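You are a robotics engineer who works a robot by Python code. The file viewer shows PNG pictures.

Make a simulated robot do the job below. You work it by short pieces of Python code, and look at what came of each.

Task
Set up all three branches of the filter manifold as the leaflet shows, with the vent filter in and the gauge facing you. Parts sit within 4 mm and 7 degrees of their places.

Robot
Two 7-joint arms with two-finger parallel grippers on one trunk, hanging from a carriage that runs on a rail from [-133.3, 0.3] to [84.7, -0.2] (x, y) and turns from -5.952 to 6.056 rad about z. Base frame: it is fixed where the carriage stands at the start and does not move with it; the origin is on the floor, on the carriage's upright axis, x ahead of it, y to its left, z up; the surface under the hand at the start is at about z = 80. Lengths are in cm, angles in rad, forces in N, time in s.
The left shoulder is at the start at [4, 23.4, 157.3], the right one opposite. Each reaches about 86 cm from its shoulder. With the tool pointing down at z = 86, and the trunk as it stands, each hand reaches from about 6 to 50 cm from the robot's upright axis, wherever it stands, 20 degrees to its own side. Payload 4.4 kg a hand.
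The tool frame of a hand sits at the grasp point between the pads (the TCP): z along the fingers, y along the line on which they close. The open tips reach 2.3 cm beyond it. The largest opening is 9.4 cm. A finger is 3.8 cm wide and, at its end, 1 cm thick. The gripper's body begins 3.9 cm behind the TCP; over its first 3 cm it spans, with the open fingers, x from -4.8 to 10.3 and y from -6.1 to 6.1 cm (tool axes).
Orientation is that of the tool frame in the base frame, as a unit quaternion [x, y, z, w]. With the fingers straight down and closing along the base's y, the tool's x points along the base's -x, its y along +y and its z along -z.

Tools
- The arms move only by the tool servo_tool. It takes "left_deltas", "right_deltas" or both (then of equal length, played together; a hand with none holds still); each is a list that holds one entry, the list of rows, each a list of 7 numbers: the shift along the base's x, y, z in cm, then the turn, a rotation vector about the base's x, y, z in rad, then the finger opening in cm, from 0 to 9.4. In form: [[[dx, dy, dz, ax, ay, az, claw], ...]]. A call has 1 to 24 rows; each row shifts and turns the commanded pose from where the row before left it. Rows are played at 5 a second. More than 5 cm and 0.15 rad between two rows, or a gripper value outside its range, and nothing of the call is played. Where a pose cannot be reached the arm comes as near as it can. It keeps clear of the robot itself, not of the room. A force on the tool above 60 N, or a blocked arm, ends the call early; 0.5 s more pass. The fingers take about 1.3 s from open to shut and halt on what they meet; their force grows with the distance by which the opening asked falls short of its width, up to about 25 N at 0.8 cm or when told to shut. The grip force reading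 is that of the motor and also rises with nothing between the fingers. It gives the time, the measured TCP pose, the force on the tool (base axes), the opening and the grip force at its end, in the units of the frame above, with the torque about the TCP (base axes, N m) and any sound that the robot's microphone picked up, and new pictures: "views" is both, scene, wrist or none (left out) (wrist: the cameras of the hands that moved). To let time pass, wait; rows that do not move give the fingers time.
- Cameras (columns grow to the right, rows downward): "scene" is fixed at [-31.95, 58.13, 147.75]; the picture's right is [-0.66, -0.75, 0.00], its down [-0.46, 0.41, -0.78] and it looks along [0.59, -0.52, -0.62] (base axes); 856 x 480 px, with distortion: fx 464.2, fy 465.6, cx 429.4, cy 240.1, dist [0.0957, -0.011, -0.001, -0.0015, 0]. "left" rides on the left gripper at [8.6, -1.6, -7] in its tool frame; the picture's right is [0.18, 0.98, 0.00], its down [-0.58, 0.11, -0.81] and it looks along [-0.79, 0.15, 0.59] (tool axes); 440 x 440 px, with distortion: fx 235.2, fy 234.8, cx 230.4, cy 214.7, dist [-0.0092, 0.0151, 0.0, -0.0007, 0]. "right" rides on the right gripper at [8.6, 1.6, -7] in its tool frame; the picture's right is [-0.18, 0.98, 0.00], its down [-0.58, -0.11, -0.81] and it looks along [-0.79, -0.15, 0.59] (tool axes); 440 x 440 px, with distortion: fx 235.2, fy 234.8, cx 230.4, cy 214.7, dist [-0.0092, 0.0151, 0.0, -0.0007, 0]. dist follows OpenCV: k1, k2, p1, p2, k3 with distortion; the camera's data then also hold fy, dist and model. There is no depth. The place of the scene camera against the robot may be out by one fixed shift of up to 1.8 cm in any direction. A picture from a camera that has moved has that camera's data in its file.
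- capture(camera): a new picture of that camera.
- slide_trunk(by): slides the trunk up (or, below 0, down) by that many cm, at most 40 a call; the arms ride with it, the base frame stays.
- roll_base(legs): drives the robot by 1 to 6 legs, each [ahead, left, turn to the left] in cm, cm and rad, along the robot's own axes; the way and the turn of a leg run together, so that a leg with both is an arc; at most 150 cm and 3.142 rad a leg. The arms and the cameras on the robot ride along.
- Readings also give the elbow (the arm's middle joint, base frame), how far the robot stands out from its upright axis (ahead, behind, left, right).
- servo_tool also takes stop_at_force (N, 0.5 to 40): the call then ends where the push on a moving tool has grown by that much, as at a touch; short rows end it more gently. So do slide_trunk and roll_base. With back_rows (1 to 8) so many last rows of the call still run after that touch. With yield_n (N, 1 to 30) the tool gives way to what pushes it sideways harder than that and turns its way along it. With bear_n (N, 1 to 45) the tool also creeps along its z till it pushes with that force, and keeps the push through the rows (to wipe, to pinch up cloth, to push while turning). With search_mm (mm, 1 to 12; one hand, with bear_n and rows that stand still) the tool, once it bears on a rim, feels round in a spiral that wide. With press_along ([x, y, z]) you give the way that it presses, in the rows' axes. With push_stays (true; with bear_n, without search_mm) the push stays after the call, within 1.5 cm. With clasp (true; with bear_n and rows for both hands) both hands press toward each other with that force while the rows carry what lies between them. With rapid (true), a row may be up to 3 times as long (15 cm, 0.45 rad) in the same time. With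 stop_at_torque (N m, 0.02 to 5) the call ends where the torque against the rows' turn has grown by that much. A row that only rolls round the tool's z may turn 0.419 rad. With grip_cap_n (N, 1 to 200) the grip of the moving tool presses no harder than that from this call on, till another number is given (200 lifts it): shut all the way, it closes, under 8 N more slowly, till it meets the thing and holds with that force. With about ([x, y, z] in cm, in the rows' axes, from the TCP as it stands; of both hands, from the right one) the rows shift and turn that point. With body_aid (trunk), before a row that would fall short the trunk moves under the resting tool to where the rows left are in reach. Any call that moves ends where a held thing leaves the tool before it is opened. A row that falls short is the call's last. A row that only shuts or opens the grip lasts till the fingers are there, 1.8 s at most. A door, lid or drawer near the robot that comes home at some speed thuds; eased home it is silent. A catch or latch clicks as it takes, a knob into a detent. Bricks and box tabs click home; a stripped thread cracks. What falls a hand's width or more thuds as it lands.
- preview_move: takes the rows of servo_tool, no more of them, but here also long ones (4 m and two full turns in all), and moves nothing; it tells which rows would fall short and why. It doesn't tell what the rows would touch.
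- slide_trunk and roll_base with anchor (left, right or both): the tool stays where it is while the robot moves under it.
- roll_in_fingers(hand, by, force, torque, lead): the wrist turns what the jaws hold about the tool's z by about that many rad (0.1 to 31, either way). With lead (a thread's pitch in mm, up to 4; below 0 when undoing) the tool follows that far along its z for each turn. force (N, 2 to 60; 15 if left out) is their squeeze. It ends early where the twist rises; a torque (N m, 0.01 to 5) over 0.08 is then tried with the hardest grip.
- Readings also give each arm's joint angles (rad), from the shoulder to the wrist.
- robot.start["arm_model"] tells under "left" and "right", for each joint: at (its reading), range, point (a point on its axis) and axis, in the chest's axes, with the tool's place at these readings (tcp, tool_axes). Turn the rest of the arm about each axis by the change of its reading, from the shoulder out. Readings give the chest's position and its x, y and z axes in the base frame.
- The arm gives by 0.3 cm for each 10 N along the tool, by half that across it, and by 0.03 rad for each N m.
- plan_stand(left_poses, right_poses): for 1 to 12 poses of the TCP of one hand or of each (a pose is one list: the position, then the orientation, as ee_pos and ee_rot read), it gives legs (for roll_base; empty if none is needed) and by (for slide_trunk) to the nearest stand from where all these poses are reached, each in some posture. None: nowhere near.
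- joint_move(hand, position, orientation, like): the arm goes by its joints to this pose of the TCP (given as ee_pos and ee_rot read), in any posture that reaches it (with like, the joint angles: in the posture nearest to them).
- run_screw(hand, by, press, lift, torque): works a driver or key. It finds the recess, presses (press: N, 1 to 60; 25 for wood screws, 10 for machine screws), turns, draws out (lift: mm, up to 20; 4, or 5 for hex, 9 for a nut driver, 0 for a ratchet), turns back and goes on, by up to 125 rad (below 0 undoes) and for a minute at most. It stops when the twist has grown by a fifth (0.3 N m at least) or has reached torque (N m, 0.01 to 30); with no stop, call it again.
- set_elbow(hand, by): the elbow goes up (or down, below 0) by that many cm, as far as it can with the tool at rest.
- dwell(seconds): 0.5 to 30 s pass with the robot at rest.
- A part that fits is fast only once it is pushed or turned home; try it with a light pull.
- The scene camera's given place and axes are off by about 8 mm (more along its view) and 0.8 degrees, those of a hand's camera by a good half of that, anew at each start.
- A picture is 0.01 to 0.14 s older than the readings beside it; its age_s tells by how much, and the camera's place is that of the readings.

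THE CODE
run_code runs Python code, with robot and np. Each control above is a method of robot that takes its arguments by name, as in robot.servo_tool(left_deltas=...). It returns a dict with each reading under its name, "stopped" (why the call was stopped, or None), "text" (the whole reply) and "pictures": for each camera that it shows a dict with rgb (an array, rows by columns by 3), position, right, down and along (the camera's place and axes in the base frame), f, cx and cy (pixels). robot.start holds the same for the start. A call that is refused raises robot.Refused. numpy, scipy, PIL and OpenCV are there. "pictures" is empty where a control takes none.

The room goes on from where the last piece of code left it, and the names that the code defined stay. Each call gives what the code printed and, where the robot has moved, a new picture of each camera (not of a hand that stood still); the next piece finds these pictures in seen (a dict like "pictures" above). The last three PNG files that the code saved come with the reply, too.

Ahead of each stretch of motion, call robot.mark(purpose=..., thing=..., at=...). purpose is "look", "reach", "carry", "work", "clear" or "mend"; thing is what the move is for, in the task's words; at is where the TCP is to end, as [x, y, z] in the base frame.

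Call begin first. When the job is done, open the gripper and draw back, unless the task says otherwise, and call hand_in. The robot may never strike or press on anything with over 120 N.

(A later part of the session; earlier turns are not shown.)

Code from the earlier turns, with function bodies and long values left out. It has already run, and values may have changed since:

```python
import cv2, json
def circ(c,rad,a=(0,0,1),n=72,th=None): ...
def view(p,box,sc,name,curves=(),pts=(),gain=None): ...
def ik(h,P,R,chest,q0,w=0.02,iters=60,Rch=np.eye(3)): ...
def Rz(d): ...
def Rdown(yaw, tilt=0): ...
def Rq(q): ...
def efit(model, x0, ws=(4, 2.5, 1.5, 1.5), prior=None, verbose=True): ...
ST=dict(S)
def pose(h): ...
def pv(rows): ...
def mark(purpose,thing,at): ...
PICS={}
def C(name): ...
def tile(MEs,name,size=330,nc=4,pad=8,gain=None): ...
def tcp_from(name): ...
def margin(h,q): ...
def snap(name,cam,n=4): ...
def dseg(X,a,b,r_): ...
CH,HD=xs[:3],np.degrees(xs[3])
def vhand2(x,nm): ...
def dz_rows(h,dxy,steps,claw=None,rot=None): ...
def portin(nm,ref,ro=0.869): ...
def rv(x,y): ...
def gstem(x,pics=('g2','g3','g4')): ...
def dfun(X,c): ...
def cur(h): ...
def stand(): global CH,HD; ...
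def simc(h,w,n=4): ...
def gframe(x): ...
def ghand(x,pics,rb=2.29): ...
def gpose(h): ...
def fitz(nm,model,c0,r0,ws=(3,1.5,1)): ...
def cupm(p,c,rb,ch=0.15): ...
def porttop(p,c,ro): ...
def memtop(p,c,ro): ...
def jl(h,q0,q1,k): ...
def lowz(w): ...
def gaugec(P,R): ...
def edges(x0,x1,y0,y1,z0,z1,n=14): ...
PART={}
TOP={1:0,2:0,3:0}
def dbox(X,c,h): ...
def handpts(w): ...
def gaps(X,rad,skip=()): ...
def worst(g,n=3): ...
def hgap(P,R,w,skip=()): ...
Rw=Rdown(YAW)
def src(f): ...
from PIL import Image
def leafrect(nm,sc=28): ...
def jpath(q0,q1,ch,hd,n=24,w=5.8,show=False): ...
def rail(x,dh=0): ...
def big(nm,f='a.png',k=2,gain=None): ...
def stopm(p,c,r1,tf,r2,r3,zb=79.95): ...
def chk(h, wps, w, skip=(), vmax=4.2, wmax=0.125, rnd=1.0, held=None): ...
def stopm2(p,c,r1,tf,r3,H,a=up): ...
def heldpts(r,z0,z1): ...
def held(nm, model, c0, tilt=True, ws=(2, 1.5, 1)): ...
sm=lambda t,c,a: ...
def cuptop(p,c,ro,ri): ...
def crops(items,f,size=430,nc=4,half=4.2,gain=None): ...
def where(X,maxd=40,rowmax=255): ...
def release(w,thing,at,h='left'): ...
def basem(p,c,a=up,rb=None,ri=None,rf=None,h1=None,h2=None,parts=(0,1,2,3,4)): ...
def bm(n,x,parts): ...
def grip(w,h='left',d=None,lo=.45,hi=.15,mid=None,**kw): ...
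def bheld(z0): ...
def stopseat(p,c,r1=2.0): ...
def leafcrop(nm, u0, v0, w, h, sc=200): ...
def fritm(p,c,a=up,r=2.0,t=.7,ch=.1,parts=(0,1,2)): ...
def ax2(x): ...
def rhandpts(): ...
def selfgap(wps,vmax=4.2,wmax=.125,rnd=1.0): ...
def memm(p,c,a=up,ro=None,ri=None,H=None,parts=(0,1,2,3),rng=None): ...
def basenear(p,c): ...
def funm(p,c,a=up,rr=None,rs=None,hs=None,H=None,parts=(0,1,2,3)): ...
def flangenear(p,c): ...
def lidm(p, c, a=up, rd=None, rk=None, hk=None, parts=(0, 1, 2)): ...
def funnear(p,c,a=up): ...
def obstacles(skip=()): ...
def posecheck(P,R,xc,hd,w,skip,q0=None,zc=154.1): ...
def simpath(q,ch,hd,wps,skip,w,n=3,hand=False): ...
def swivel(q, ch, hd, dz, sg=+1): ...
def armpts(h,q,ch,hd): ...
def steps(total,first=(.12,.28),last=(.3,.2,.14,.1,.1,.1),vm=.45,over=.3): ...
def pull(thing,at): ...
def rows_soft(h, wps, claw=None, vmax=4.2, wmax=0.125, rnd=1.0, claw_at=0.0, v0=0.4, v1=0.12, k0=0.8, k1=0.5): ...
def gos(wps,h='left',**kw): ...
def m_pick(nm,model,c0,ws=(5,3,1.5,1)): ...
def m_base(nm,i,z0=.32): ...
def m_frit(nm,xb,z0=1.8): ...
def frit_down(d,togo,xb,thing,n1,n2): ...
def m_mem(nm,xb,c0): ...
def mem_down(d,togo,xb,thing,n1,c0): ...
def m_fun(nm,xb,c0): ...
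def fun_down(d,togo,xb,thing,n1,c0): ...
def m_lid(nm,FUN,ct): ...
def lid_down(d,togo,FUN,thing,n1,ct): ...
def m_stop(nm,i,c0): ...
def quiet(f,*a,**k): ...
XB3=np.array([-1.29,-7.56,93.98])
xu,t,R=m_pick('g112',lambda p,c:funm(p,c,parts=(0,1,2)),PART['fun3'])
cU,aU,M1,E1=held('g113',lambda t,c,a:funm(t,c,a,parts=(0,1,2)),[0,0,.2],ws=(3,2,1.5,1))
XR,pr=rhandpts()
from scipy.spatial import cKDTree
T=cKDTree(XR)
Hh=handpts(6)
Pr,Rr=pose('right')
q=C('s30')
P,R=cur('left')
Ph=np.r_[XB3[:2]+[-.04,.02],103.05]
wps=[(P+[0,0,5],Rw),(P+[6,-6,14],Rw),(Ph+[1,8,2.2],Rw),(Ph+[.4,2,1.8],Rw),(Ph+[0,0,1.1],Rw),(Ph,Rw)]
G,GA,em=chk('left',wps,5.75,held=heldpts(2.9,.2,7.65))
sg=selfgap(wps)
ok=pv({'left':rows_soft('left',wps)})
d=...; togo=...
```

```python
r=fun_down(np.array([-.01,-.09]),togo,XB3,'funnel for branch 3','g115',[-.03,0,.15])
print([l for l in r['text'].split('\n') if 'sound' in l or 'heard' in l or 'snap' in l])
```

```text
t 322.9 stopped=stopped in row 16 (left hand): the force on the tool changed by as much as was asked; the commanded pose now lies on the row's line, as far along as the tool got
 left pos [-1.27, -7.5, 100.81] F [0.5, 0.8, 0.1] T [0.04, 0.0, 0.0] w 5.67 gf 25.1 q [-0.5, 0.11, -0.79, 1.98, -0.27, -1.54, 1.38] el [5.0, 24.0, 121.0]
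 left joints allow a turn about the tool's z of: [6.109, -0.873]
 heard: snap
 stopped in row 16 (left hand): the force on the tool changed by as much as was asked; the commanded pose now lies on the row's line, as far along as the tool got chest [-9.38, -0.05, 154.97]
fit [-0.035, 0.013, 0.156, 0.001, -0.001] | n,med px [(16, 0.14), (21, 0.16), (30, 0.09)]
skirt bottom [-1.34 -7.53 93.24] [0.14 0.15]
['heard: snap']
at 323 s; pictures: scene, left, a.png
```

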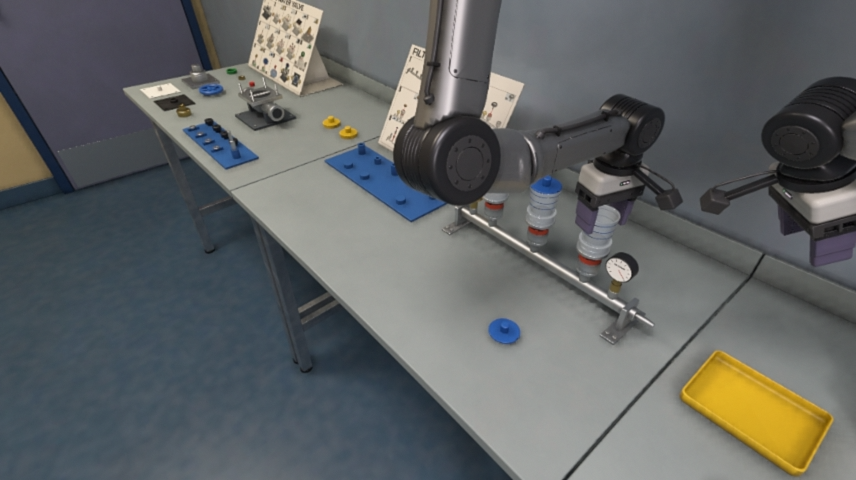

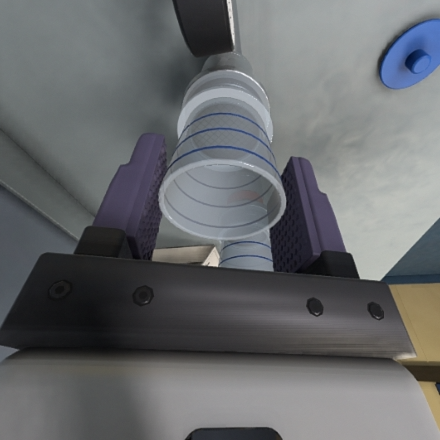

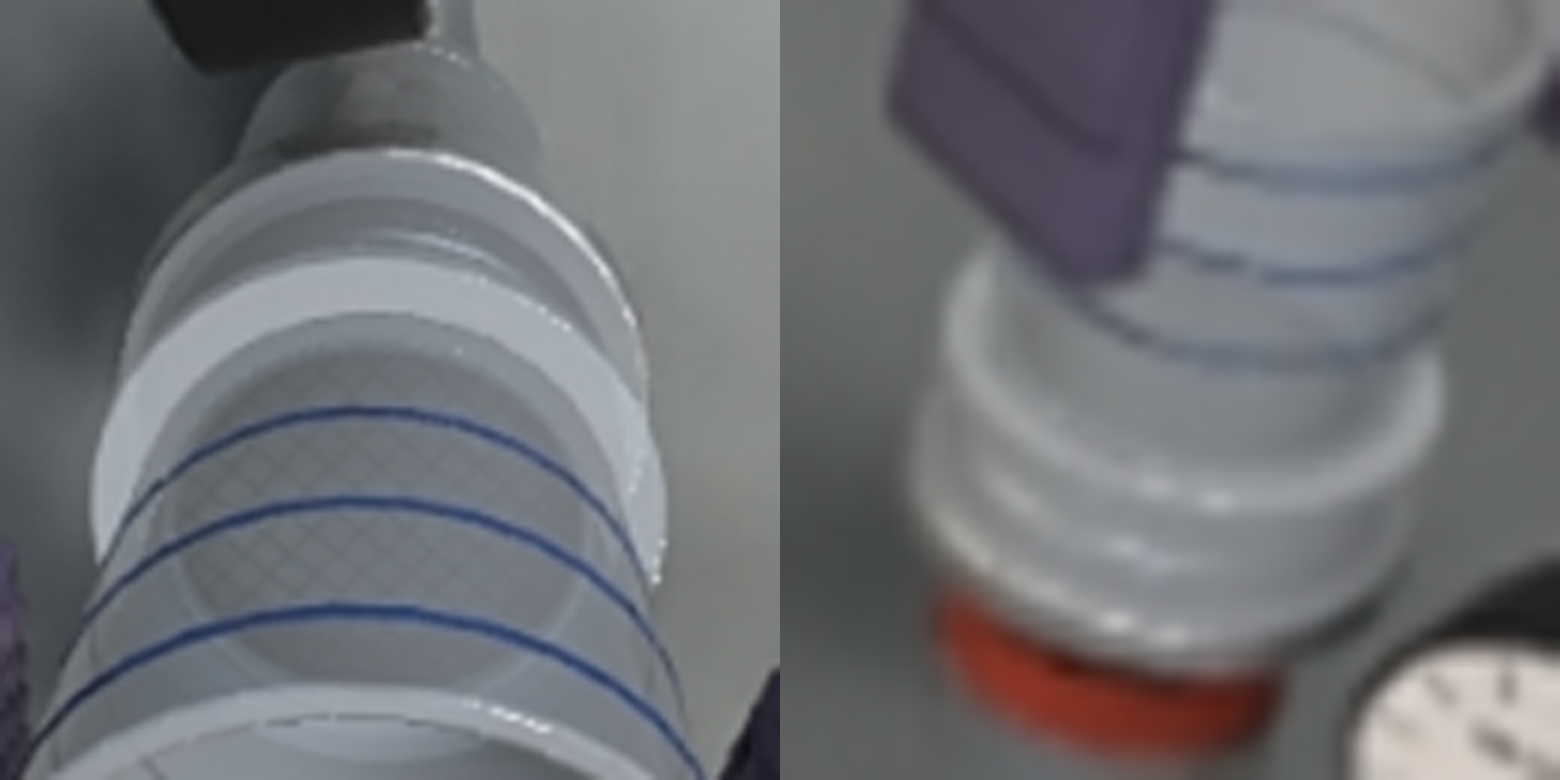

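```python
P,R=cur('left')
release(7.2,'funnel for branch 3',P)
snap('g116','left');p=C('g116')
xu,M,E=efit(lambda x:funm(p,x[:3],ax2(x[3:]),parts=(0,1,2)),[-1.33,-7.55,100.65,0,0],ws=(3,2,1.5,1),prior=lambda x:[x[3]/.03,x[4]/.03]);print(np.degrees(xu[3:]))
FUN3=xu[:3].copy();TOP[3]=100.7
P,R=cur('left');Pl=np.array([2.69,10.42,83.6])
wps=[(P+[0,0,3.8],Rw),(P+[1.5,7,4.4],Rw),(Pl+[0,0,14],Rw),(Pl+[0,0,4],Rw),(Pl,Rw)]
G,GA,em=chk('left',wps,7.2,skip=('lid3','lid3k'));print(worst(G,8));print(selfgap(wps));pv({'left':rows_soft('left',wps,claw=3.6,claw_at=.35)})
```

```text
fit [-1.358, -7.523, 100.635, -0.002, 0.001] | n,med px [(23, 0.18), (24, 0.22), (30, 0.13)]
[-0.13  0.07]
hand: branch3 0.6 gauge 4.1 branch2 5.8 knob2 6.6 | arm: branch3 10.2 branch2 11.5 | q [-0.6   0.34 -0.72  1.49 -0.23 -0.84  1.53] marg 0.32 err 0.00 rows 9
branch3 0.6 gauge 4.1 branch2 5.8 knob2 6.6 cup3 8.1 cup2 10.8 tube 11.1 neck3 11.7
[9.8 2.5 9.9]
preview: every row is in reach
at 323 s; pictures: scene, left
```

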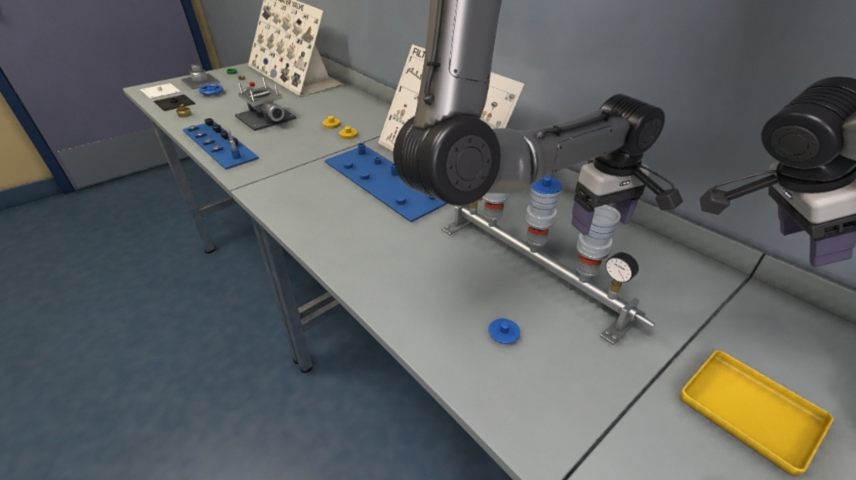

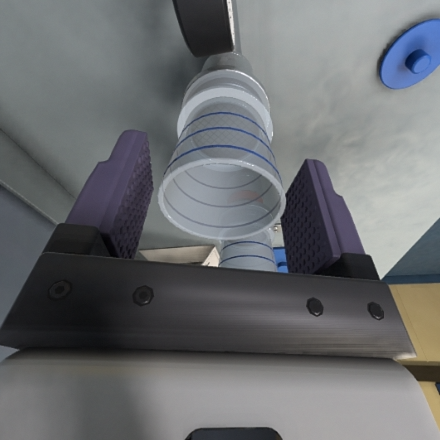

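```python
wps=[(P+[0,0,4.4],Rw),(P+[1.8,7,4.6],Rw),(Pl+[0,0,14],Rw),(Pl+[0,0,4],Rw),(Pl,Rw)]
G,GA,em=chk('left',wps,7.2,skip=('lid3','lid3k'));print(selfgap(wps))
mark('reach','lid for branch 3',Pl)
gos(wps,claw=3.6,claw_at=.35)
snap('g117','left');xl,t,R=m_pick('g117',lambda p,c:lidm(p,c,parts=(0,1,2,3)),np.r_[2.69,10.42,80.73])
```

```text
hand: branch3 0.6 gauge 4.1 branch2 5.8 knob2 6.6 | arm: branch3 10.2 branch2 11.5 | q [-0.6   0.34 -0.72  1.49 -0.23 -0.84  1.53] marg 0.31 err 0.00 rows 9
[9.8 2.5 9.9]
t 326.5 stopped=None
 left pos [2.7, 10.4, 83.59] F [0.6, -1.1, 0.2] T [-0.02, 0.0, 0.0] w 3.56 gf 0.0 q [-0.61, 0.33, -0.71, 1.48, -0.23, -0.83, 1.53] el [10.0, 31.0, 124.0]
 left joints allow a turn about the tool's z of: [6.109, -1.745] chest [-9.38, -0.05, 154.97]
fit [2.631, 10.44, 80.703] | n,med px [(14, 0.07), (10, 0.82), (9, 0.08), (20, 0.16)]
TCP [ 2.74 10.42 83.57] tool [ 0.1  -0.02  2.87]
at 326 s; pictures: scene, left, b.png
```

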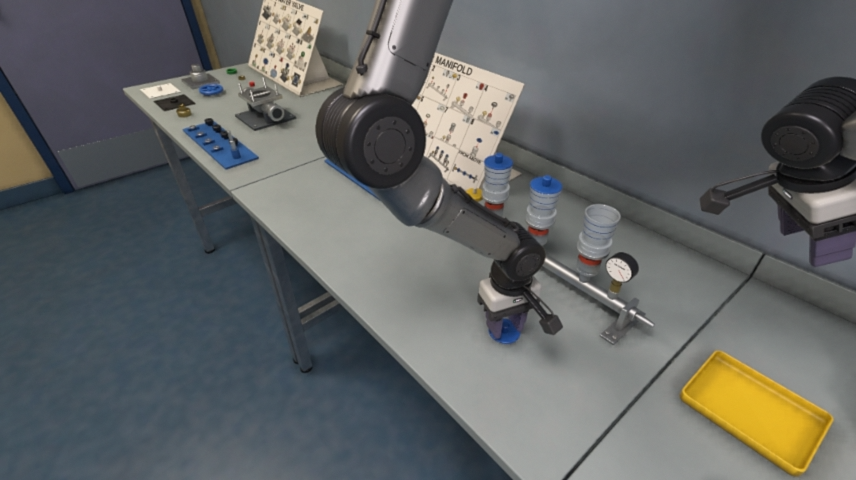

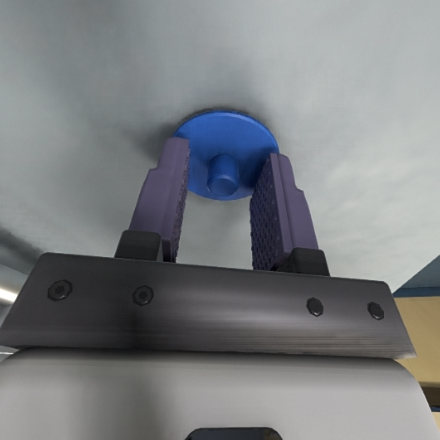

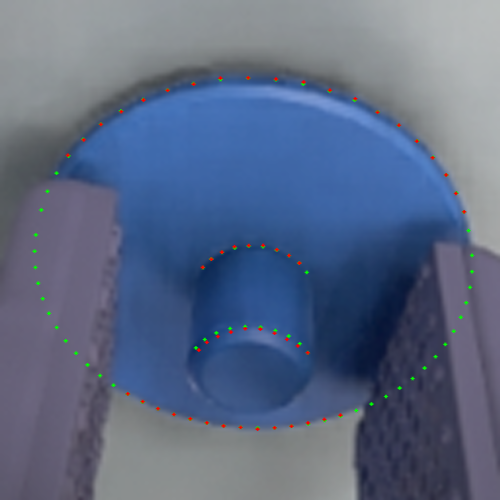

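```python
d=R@(t-np.array([0,0,2.65]));print(d)
mark('reach','lid for branch 3',tcp_from('g117')[0]+d)
ok=grip(1.58,d=d)
snap('g118','left');p=C('g118');P,R=tcp_from('g118')
x,M,E=efit(lambda x:lidm(p,x[:3],parts=(0,2,3)),P+R@[0,0,2.65],ws=(3,2,1.2,1));ct=R.T@(x-P);print('ct',ct);tile([(M,E)],'b.png',size=500,gain=.75)
PART.pop('lid3',None)
P,R=cur('left');Ph=np.r_[FUN3[:2]-(Rw@np.array([ct[0],ct[1],0]))[:2],104.8]
wps=[(P+[0,0,5],Rw),(P+[-.5,-3,18],Rw),(Ph+[1.5,7.5,1.8],Rw),(Ph+[.4,2,1.6],Rw),(Ph+[0,0,1.0],Rw),(Ph,Rw)]
G,GA,em=chk('left',wps,1.6,held=heldpts(3.1,2.6,3.45));print(worst(G,8));sg=selfgap(wps);print(sg);okp=pv({'left':rows_soft('left',wps)})
```

```text
[-0.1   0.02 -0.22]
t 327.3 stopped=None
 left pos [2.69, 10.4, 83.35] F [-0.2, 0.3, -0.3] T [0.01, 0.0, 0.01] w 1.44 gf 25.0 q [-0.6, 0.33, -0.71, 1.48, -0.23, -0.83, 1.53] el [10.0, 31.0, 124.0]
 left joints allow a turn about the tool's z of: [6.109, -1.745] chest [-9.38, -0.05, 154.97]
grip ok True
fit [2.644, 10.478, 80.705] | n,med px [(13, 0.18), (5, 0.22), (24, 0.23)]
ct [0.1  0.01 2.64]
hand: branch3 0.7 branch2 5.9 gauge 6.6 knob2 7.9 | arm: branch3 10.2 branch2 11.5 | q [-0.52  0.1  -0.8   2.1  -0.3  -1.65  1.35] marg 0.27 err 0.00 rows 9
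branch3 0.7 branch2 5.9 gauge 6.6 knob2 7.9 cup3 10.8 tube 11.4 cup2 11.9 neck3 12.0
[11.   2.5  9.5]
preview: every row is in reach
at 327 s; pictures: scene, left, b.png
```

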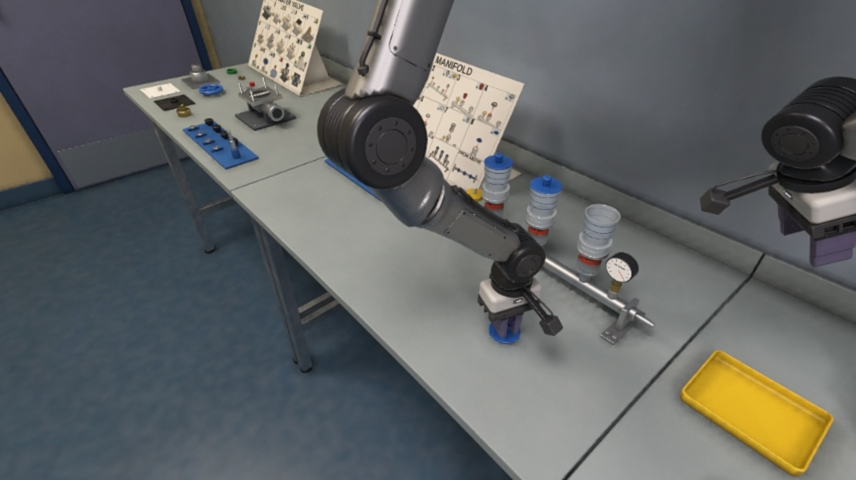

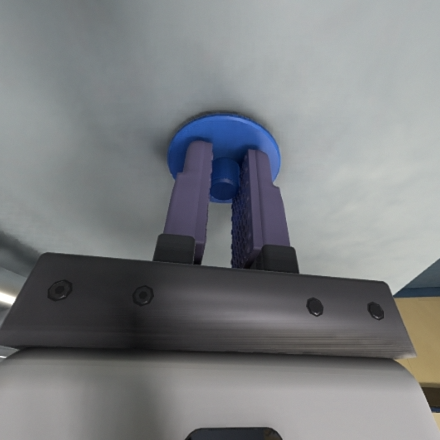

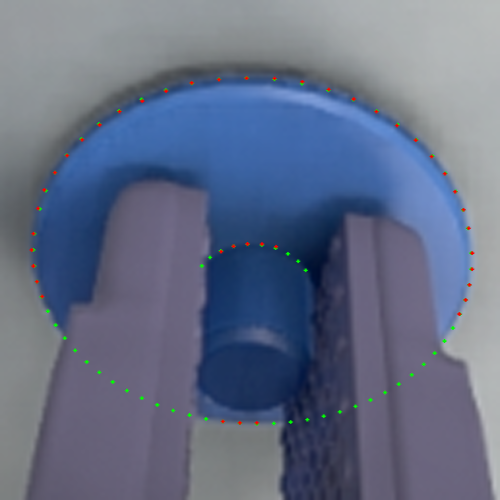

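```python
mark('carry','lid for branch 3',Ph)
gos(wps)
snap('g119','left');d,togo=m_lid('g119',FUN3,ct)
```

```text
t 330.2 stopped=None
 left pos [-1.13, -7.69, 104.76] F [0.0, 0.5, -0.6] T [-0.02, -0.01, -0.01] w 1.43 gf 24.7 q [-0.52, 0.1, -0.8, 2.1, -0.3, -1.65, 1.35] el [4.0, 25.0, 121.0]
 left joints allow a turn about the tool's z of: [6.283, -0.873] chest [-9.38, 0.04, 154.95]
fit [-1.382, -7.58, 102.125, 0.002, 0.004] | n,med px [(14, 0.1), (2, 0.18), (24, 0.13)]
fit [-1.281, -7.558, 100.635, -0.002, 0.001] | n,med px [(26, 0.17), (30, 0.09)]
TCP [ -1.27  -7.62 104.76] spigot bottom [ -1.38  -7.58 101.37] d [0.1  0.02] to go 1.09
at 330 s; pictures: scene, left, b.png
```

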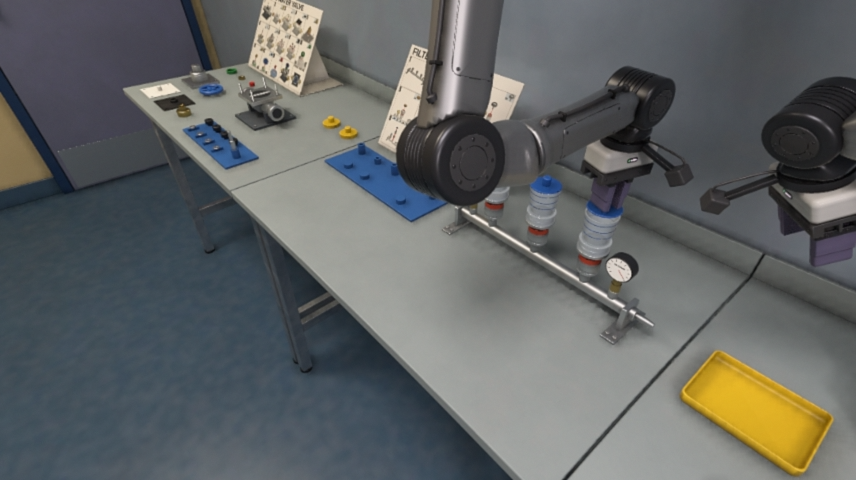

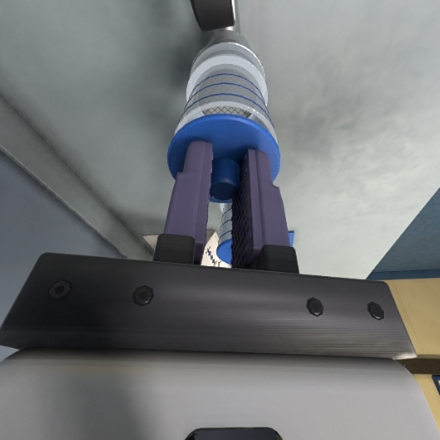

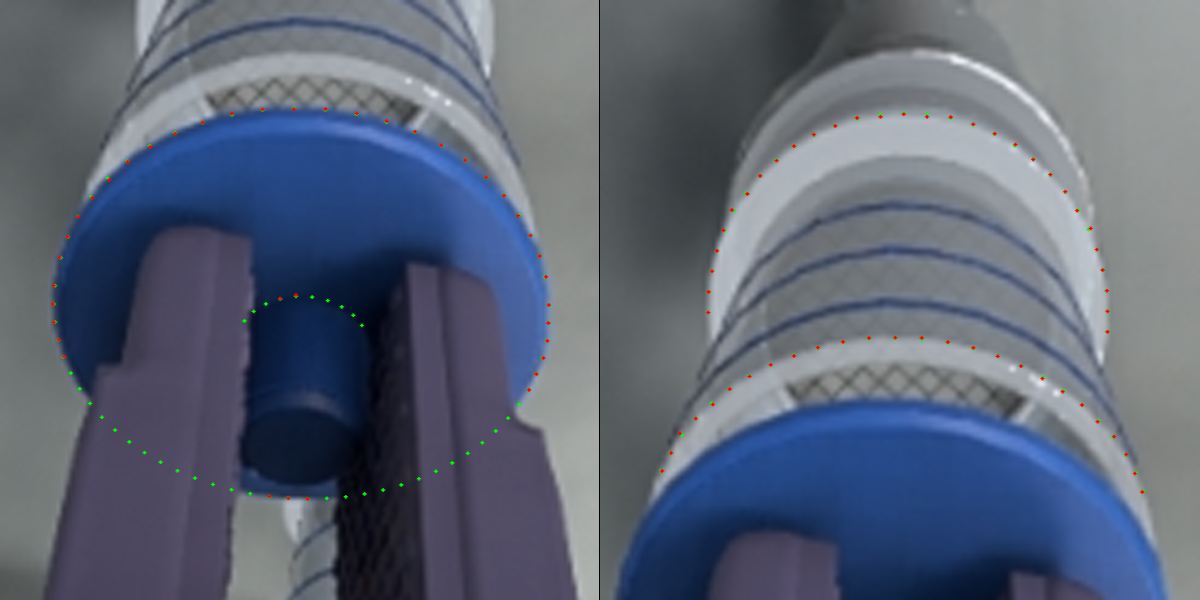

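```python
r=lid_down(d,togo,FUN3,'lid for branch 3','g120',ct)
print([l for l in r['text'].split('\n') if 'heard' in l])
```

```text
t 332.6 stopped=stopped in row 10 (left hand): the force on the tool changed by as much as was asked; the commanded pose now lies on the row's line, as far along as the tool got
 left pos [-1.28, -7.68, 103.77] F [0.3, 0.1, 0.8] T [-0.03, 0.0, -0.02] w 1.43 gf 25.4 q [-0.52, 0.1, -0.79, 2.06, -0.3, -1.62, 1.35] el [4.0, 25.0, 121.0]
 left joints allow a turn about the tool's z of: [6.283, -0.698]
 stopped in row 10 (left hand): the force on the tool changed by as much as was asked; the commanded pose now lies on the row's line, as far along as the tool got chest [-9.38, 0.04, 154.95]
fit [-1.392, -7.584, 101.022, 0.002, 0.002] | n,med px [(14, 0.15), (2, 0.04), (24, 0.13)]
fit [-1.306, -7.58, 100.599] | n,med px [(30, 0.15)]
lid top above rim [-0.09 -0.    0.42]
[]
at 333 s; pictures: scene, left, a.png
```

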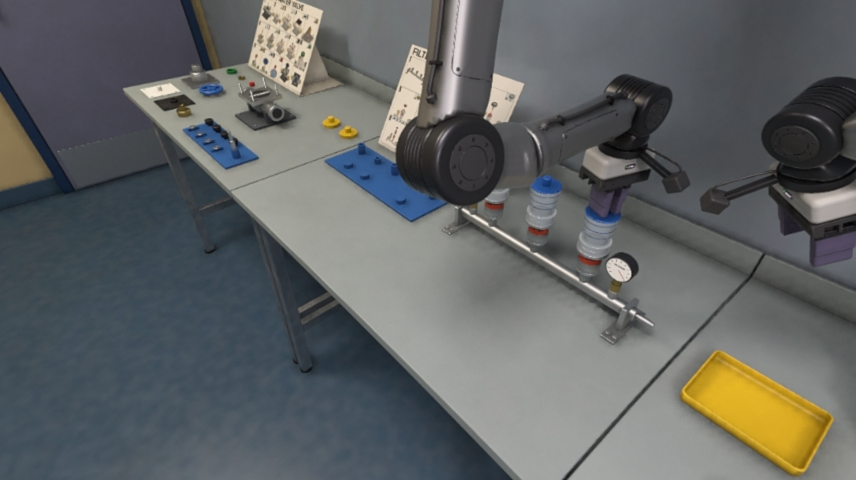

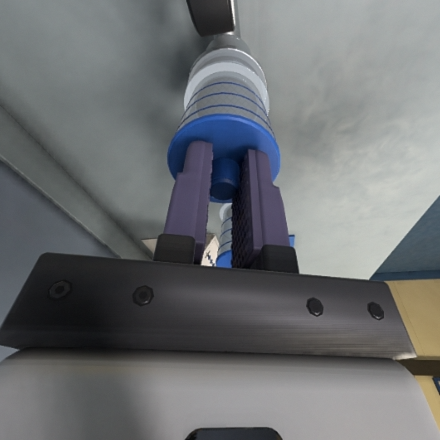

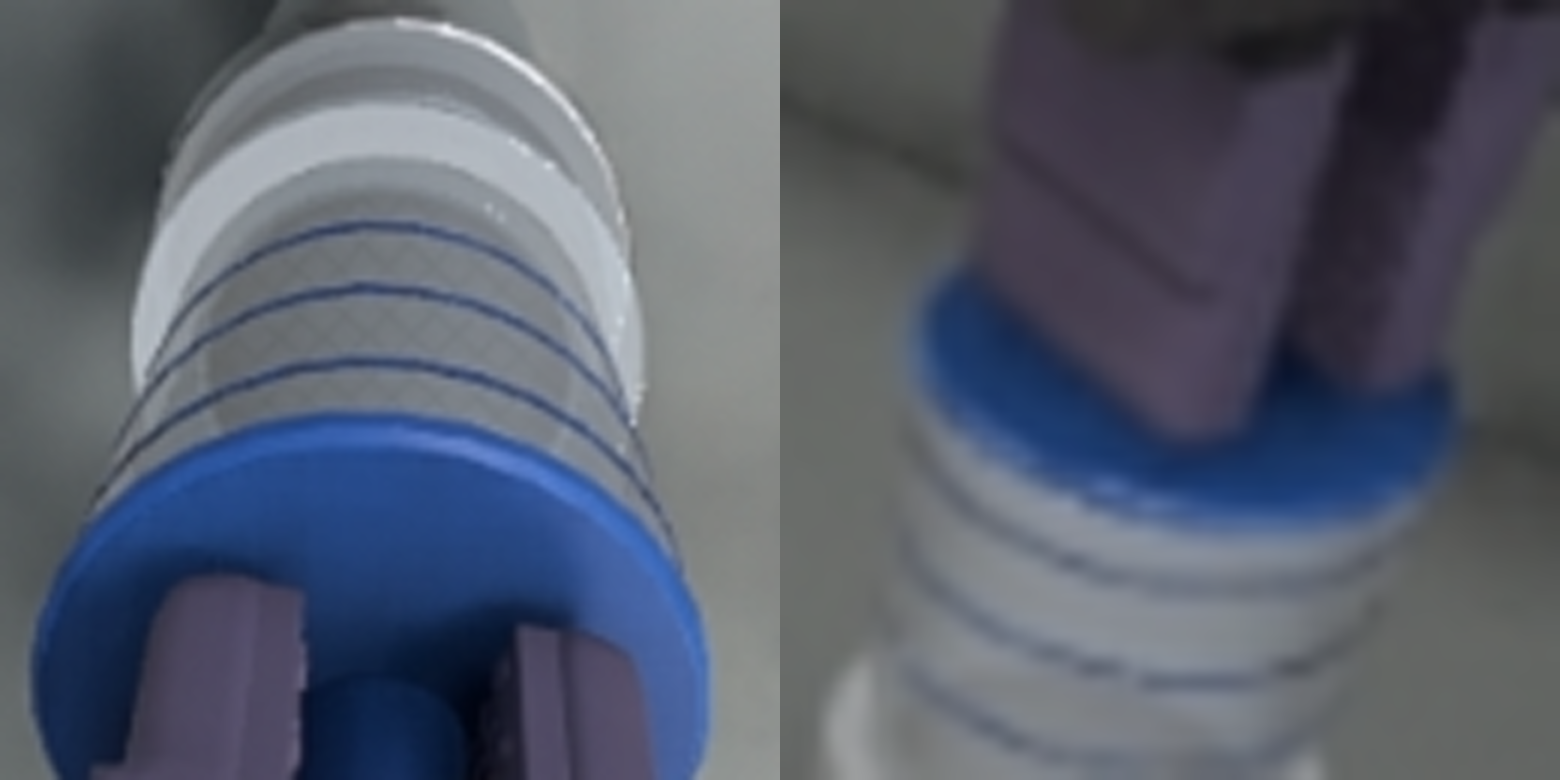

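```python
P,R=cur('left')
release(3.6,'lid for branch 3',P)
snap('g121','left');p=C('g121')
xl,M1,E1=efit(lambda x:lidm(p,x[:3],ax2(x[3:]),parts=(0,2,3)),np.r_[-1.35,-7.58,101.03,0,0],ws=(2,1.2,1),prior=lambda x:[x[3]/.05,x[4]/.05]);print(np.degrees(xl[3:]))
tile([(M1,E1)],'b.png',size=500,gain=.75);TOP[3]=101.0
snap('s31','scene');q=C('s31')
P,R=cur('left')
tg=np.array([[28.7,-7.6,90],[22.7,-7.6,91],[22.7,-7.6,101],[10.7,-7.6,91],[10.7,-7.6,101],[-1.3,-7.6,91],[-1.3,-7.6,101],[-7.3,-7.6,92]])
def occl(q_,Pe,Re):
    X,rad=armpts('left',q_,CH,HD);Hh=Pe+handpts(3.6)[::7]@Re.T;X=np.vstack([X,Hh]);rad=np.r_[np.broadcast_to(rad,len(X)-len(Hh)),np.zeros(len(Hh))]
    return np.round([(dseg(X,q['position'],t_,0)-rad).min() for t_ in tg],0)
for Pe,yaw in[((6,18,108),-70),((12,20,108),-80),((16,18,110),-90),((20,16,110),-90),((0,20,108),-60),((-5,22,104),-50),((25,14,110),-100),((10,12,112),-80)]:
    Pe=np.array(Pe,float);Re=Rdown(yaw);q_=np.array(ST['left_joint angles'])
    for f in np.linspace(0,1,12)[1:]:
        q_,e,er,el=ik('left',P+f*(Pe-P),Rdown(-20+f*(yaw+20)),CH,q_,Rch=Rz(HD))
    print(Pe,yaw,round(e,2),round(margin('left',q_)[0],2),occl(q_,Pe,Re))
```

```text
fit [-1.366, -7.603, 101.033, 0.001, 0.002] | n,med px [(14, 0.09), (8, 0.17), (19, 0.11)]
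[0.05 0.12]
[  6.  18. 108.] -70 0.0 0.14 [ 0.  0.  0.  5.  4. 12. 12. 16.]
[ 12.  20. 108.] -80 0.0 0.14 [ 1.  4.  3. 11. 10. 19. 18. 23.]
[ 16.  18. 110.] -90 0.0 0.06 [ 5.  7.  5. 14. 13. 22. 21. 26.]
[ 20.  16. 110.] -90 0.0 0.07 [ 7. 10.  7. 18. 15. 26. 24. 30.]
[  0.  20. 108.] -60 0.0 0.21 [ 0.  1. -2.  1.  1.  7.  7. 11.]
[ -5.  22. 104.] -50 0.0 0.19 [-1. -2. -2. -0. -2.  4.  4.  7.]
[ 25.  14. 110.] -100 0.0 0.12 [10. 14. 11. 22. 19. 30. 28. 34.]
[ 10.  12. 112.] -80 1.76 0.02 [ 2.  2.  0.  9.  6. 17. 14. 20.]
at 333 s; pictures: scene, left, b.png
```

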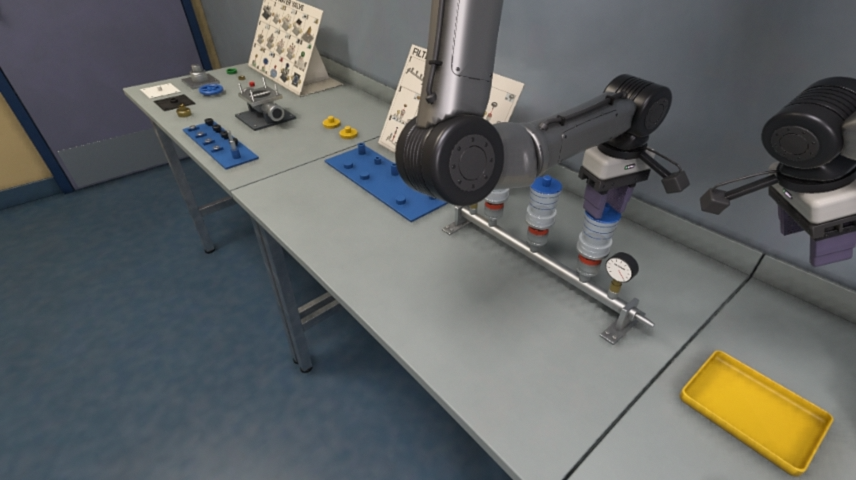

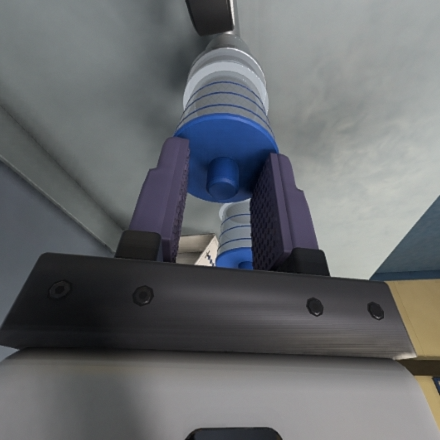

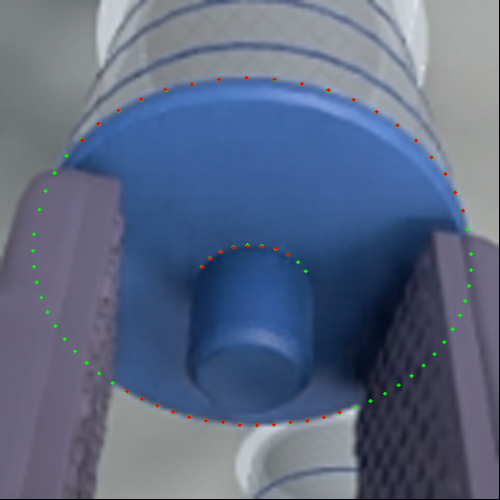

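```python
P,R=cur('left')
for Pe,yaw,tl in[((14,16,107),-85,-20),((15,14,108),-85,-15),((16,12,108),-85,-12),((15,16,106),-80,-20),((18,14,108),-90,-15)]:
    Pe=np.array(Pe,float);Re=Rdown(yaw,tl)
    wps=[(P+[0,0,2.8],Rw),(P+[2.5,7,3.4],Rw),(Pe,Re)]
    print(Pe,yaw,tl);G,GA,em=chk('left',wps,3.6);print(selfgap(wps));pv({'left':rows_soft('left',wps,claw=8.0,claw_at=.3)})
    cam=Pe+Re@[8.6,-1.6,-7];M=Re@np.array([[.18,.98,0],[-.58,.11,-.81],[-.79,.15,.59]]).T
    c=(tg-cam)@M;print(np.round(c[:,:2]/c[:,2:]*235+[230,215]).astype(int).tolist())
```

```text
[ 14.  16. 107.] -85 -20
hand: branch3 0.4 knob3 0.9 branch2 6.4 gauge 6.7 | arm: knob3 12.0 branch3 13.7 | q [-0.87  1.15 -0.85  2.3  -0.6  -0.82  1.13] marg 0.14 err 0.00 rows 12
[10.7  2.6  9.6]
preview: every row is in reach
[[282, 165], [250, 164], [248, 221], [178, 150], [169, 211], [94, 133], [77, 198], [45, 130]]
[ 15.  14. 108.] -85 -15
hand: branch3 0.4 knob3 0.9 branch2 6.4 gauge 6.7 | arm: knob3 12.0 branch3 13.7 | q [-0.79  1.17 -0.84  2.37 -0.36 -0.93  0.97] marg 0.11 err 0.00 rows 12
[10.7  2.6  9.6]
preview: every row is in reach
[[279, 168], [246, 167], [245, 224], [172, 152], [162, 213], [85, 135], [63, 199], [33, 131]]
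[ 16.  12. 108.] -85 -12
hand: branch3 0.4 knob3 0.9 branch2 6.4 gauge 6.7 | arm: knob3 12.0 branch3 13.7 | q [-0.71  1.15 -0.83  2.4  -0.19 -1.    0.86] marg 0.10 err 0.00 rows 12
[10.7  2.6  9.6]
preview: every row is in reach
[[277, 169], [243, 168], [242, 227], [164, 152], [152, 215], [73, 133], [46, 200], [17, 129]]
[ 15.  16. 106.] -80 -20
hand: branch3 0.4 knob3 0.9 branch2 6.4 gauge 6.7 | arm: knob3 12.0 branch3 13.7 | q [-0.89  1.13 -0.8   2.27 -0.59 -0.81  1.19] marg 0.16 err 0.00 rows 11
[10.7  2.6  9.6]
preview: every row is in reach
[[263, 170], [231, 167], [227, 226], [157, 150], [146, 214], [65, 129], [44, 198], [8, 123]]
[ 18.  14. 108.] -90 -15
hand: branch3 0.4 knob3 0.9 branch2 6.4 gauge 6.7 | arm: knob3 12.0 branch3 13.7 | q [-0.78  1.25 -0.8   2.36 -0.29 -0.84  0.92] marg 0.11 err 0.00 rows 12
[10.7  2.6  9.6]
preview: every row is in reach
[[276, 164], [240, 164], [238, 222], [164, 153], [153, 213], [80, 140], [59, 203], [32, 139]]
at 333 s; pictures: scene
```

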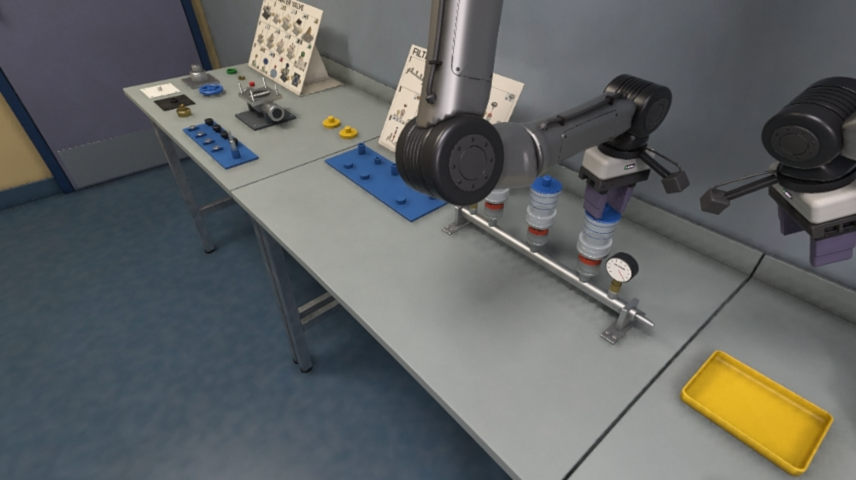

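```python
Pe=np.array([13,19,106.]);Re=Rdown(-93,-18)
wps=[(P+[0,0,3.0],Rw),(P+[2.5,7,3.4],Rw),(Pe,Re)]
G,GA,em=chk('left',wps,3.6);print(selfgap(wps));ok=pv({'left':rows_soft('left',wps,claw=9.4,claw_at=.25)})
cam=Pe+Re@[8.6,-1.6,-7];M=Re@np.array([[.18,.98,0],[-.58,.11,-.81],[-.79,.15,.59]]).T
c=(tg-cam)@M;print(np.round(c[:,:2]/c[:,2:]*235+[230,215]).astype(int).tolist())
if ok:
    mark('clear','lid for branch 3',Pe)
    gos(wps,claw=9.4,claw_at=.25)
    snap('g122','left');snap('s32','scene')
    view(C('g122'),(60,60,380,270),5,'a.png');view(C('s32'),(380,35,680,355),4,'b.png')
```

```text
hand: branch3 0.4 knob3 0.9 branch2 6.4 gauge 6.7 | arm: knob3 12.0 branch3 13.7 | q [-0.88  1.18 -0.91  2.24 -0.64 -0.77  1.06] marg 0.16 err 0.00 rows 13
[10.7  2.6  9.6]
preview: every row is in reach
[[303, 182], [271, 183], [271, 238], [203, 176], [198, 232], [132, 168], [120, 225], [93, 169]]
t 337.0 stopped=None
 left pos [12.96, 19.06, 106.04] F [0.6, 0.3, -0.4] T [-0.02, 0.04, 0.01] w 9.39 gf 0.0 q [-0.88, 1.17, -0.9, 2.24, -0.64, -0.76, 1.07] el [33.0, 39.0, 143.0]
 left joints allow a turn about the tool's z of: [4.363, -2.094] chest [-9.39, 0.01, 155.1]
at 337 s; pictures: scene, left, a.png, b.png
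```

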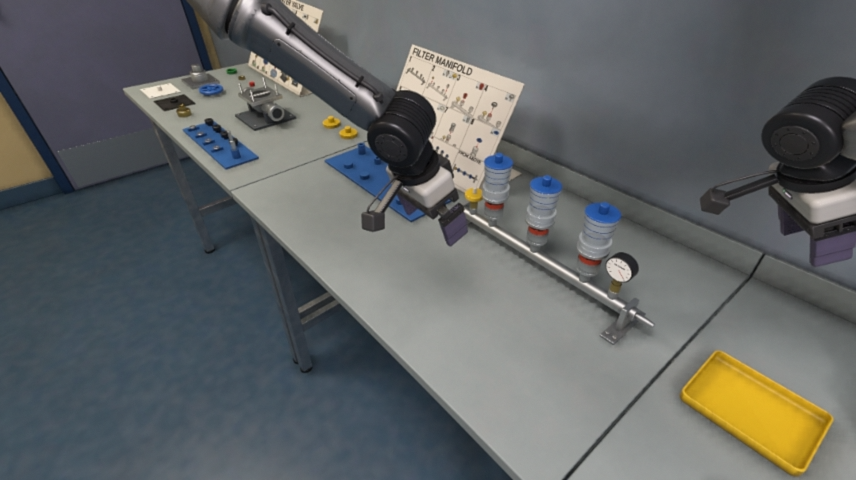

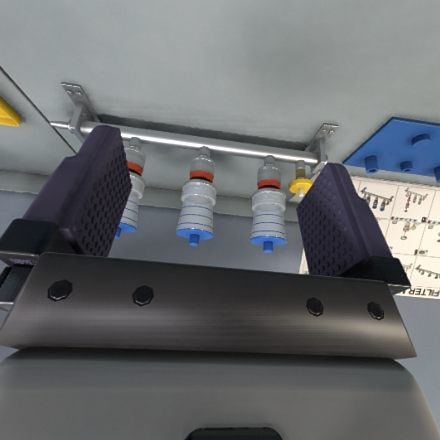

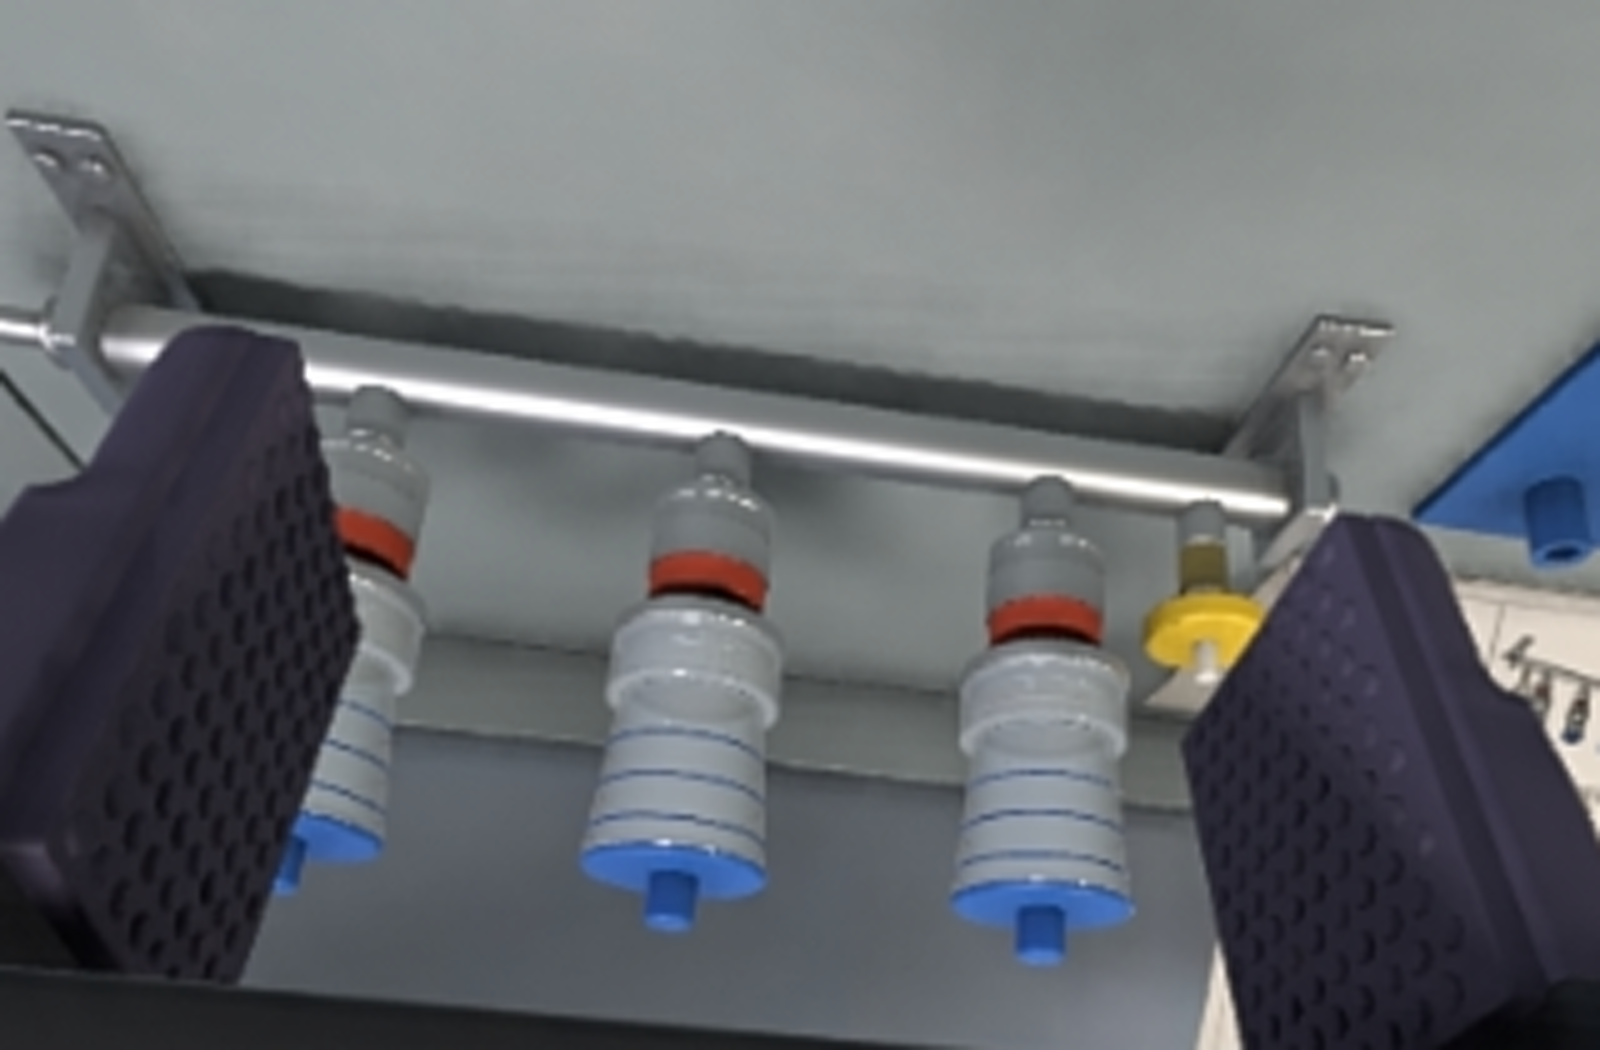

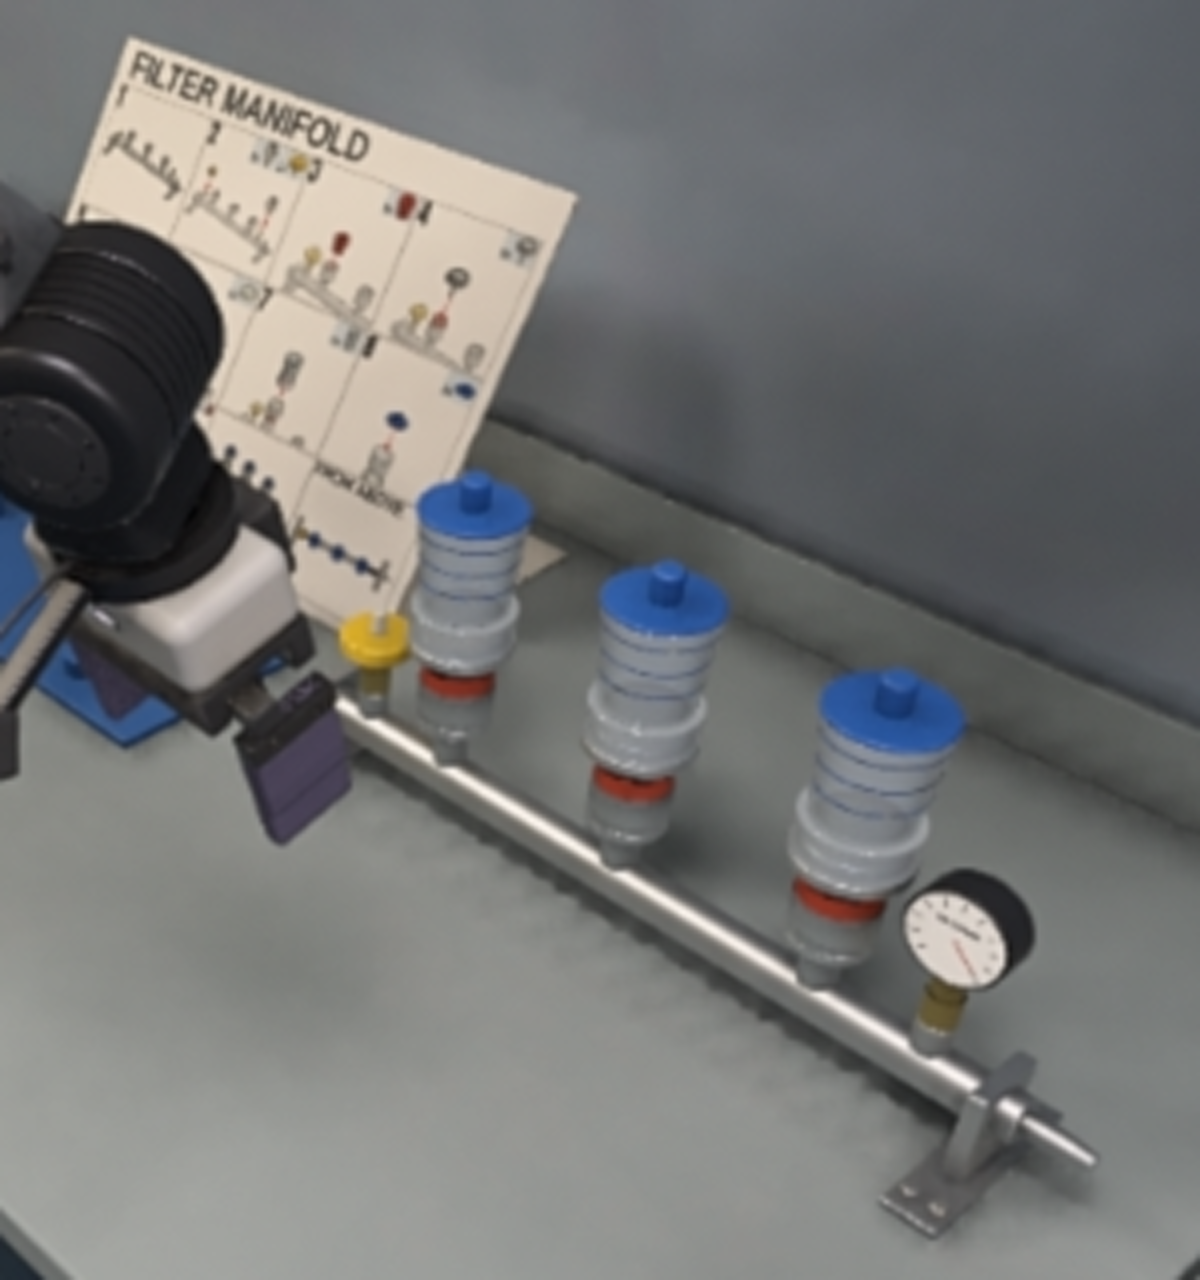

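```python
p=C('g122');q=C('s32')
cv=[]
for xy in([22.7,-7.63],[10.72,-7.62],[-1.32,-7.57]):
    c=np.r_[xy,101.03];cv+= [circ(c-[0,0,.15],3.05,n=40),circ(np.r_[xy,93.25],2.86,n=40),circ(np.r_[xy,90.55],2.0,n=30)]
a=view(p,(100,130,330,265),6,None,[np.vstack(cv)]);Image.fromarray(a).save('a.png')
# gauge: dial rim from the hand pictures
def dial(pp,c,yaw,tl=0):
    n=np.array([-np.sin(yaw),np.cos(yaw),tl]);n/=np.linalg.norm(n);return n
ims=[]
for nm in('g99','g111'):
    pp=C(nm);cs=[]
    for yw in(0,7,-7):
        n=Rz(yw)@np.array([0,1.,0]);u=Rz(yw)@np.array([1.,0,0]);c=np.array([-7.3,-7.55,92.23])+n*1.1
        th=np.linspace(0,2*np.pi,70);cs.append(c+2.5*(np.outer(np.cos(th),u)+np.outer(np.sin(th),[0,0,1])))
    ims.append(view(pp,(170,0,270,135),6,None,cs,gain=.7))
Image.fromarray(np.hstack(ims)).save('b.png')
s0=robot.start['pictures']['scene']['rgb'];s1=PICS['s32']['rgb']
Image.fromarray(np.vstack([cv2.resize(np.asarray(s,dtype=np.uint8),None,fx=1.7,fy=1.7,interpolation=cv2.INTER_CUBIC) for s in(s0,s1)])).save('c.png')
```

```text
at 337 s; pictures: a.png, b.png, c.png
```

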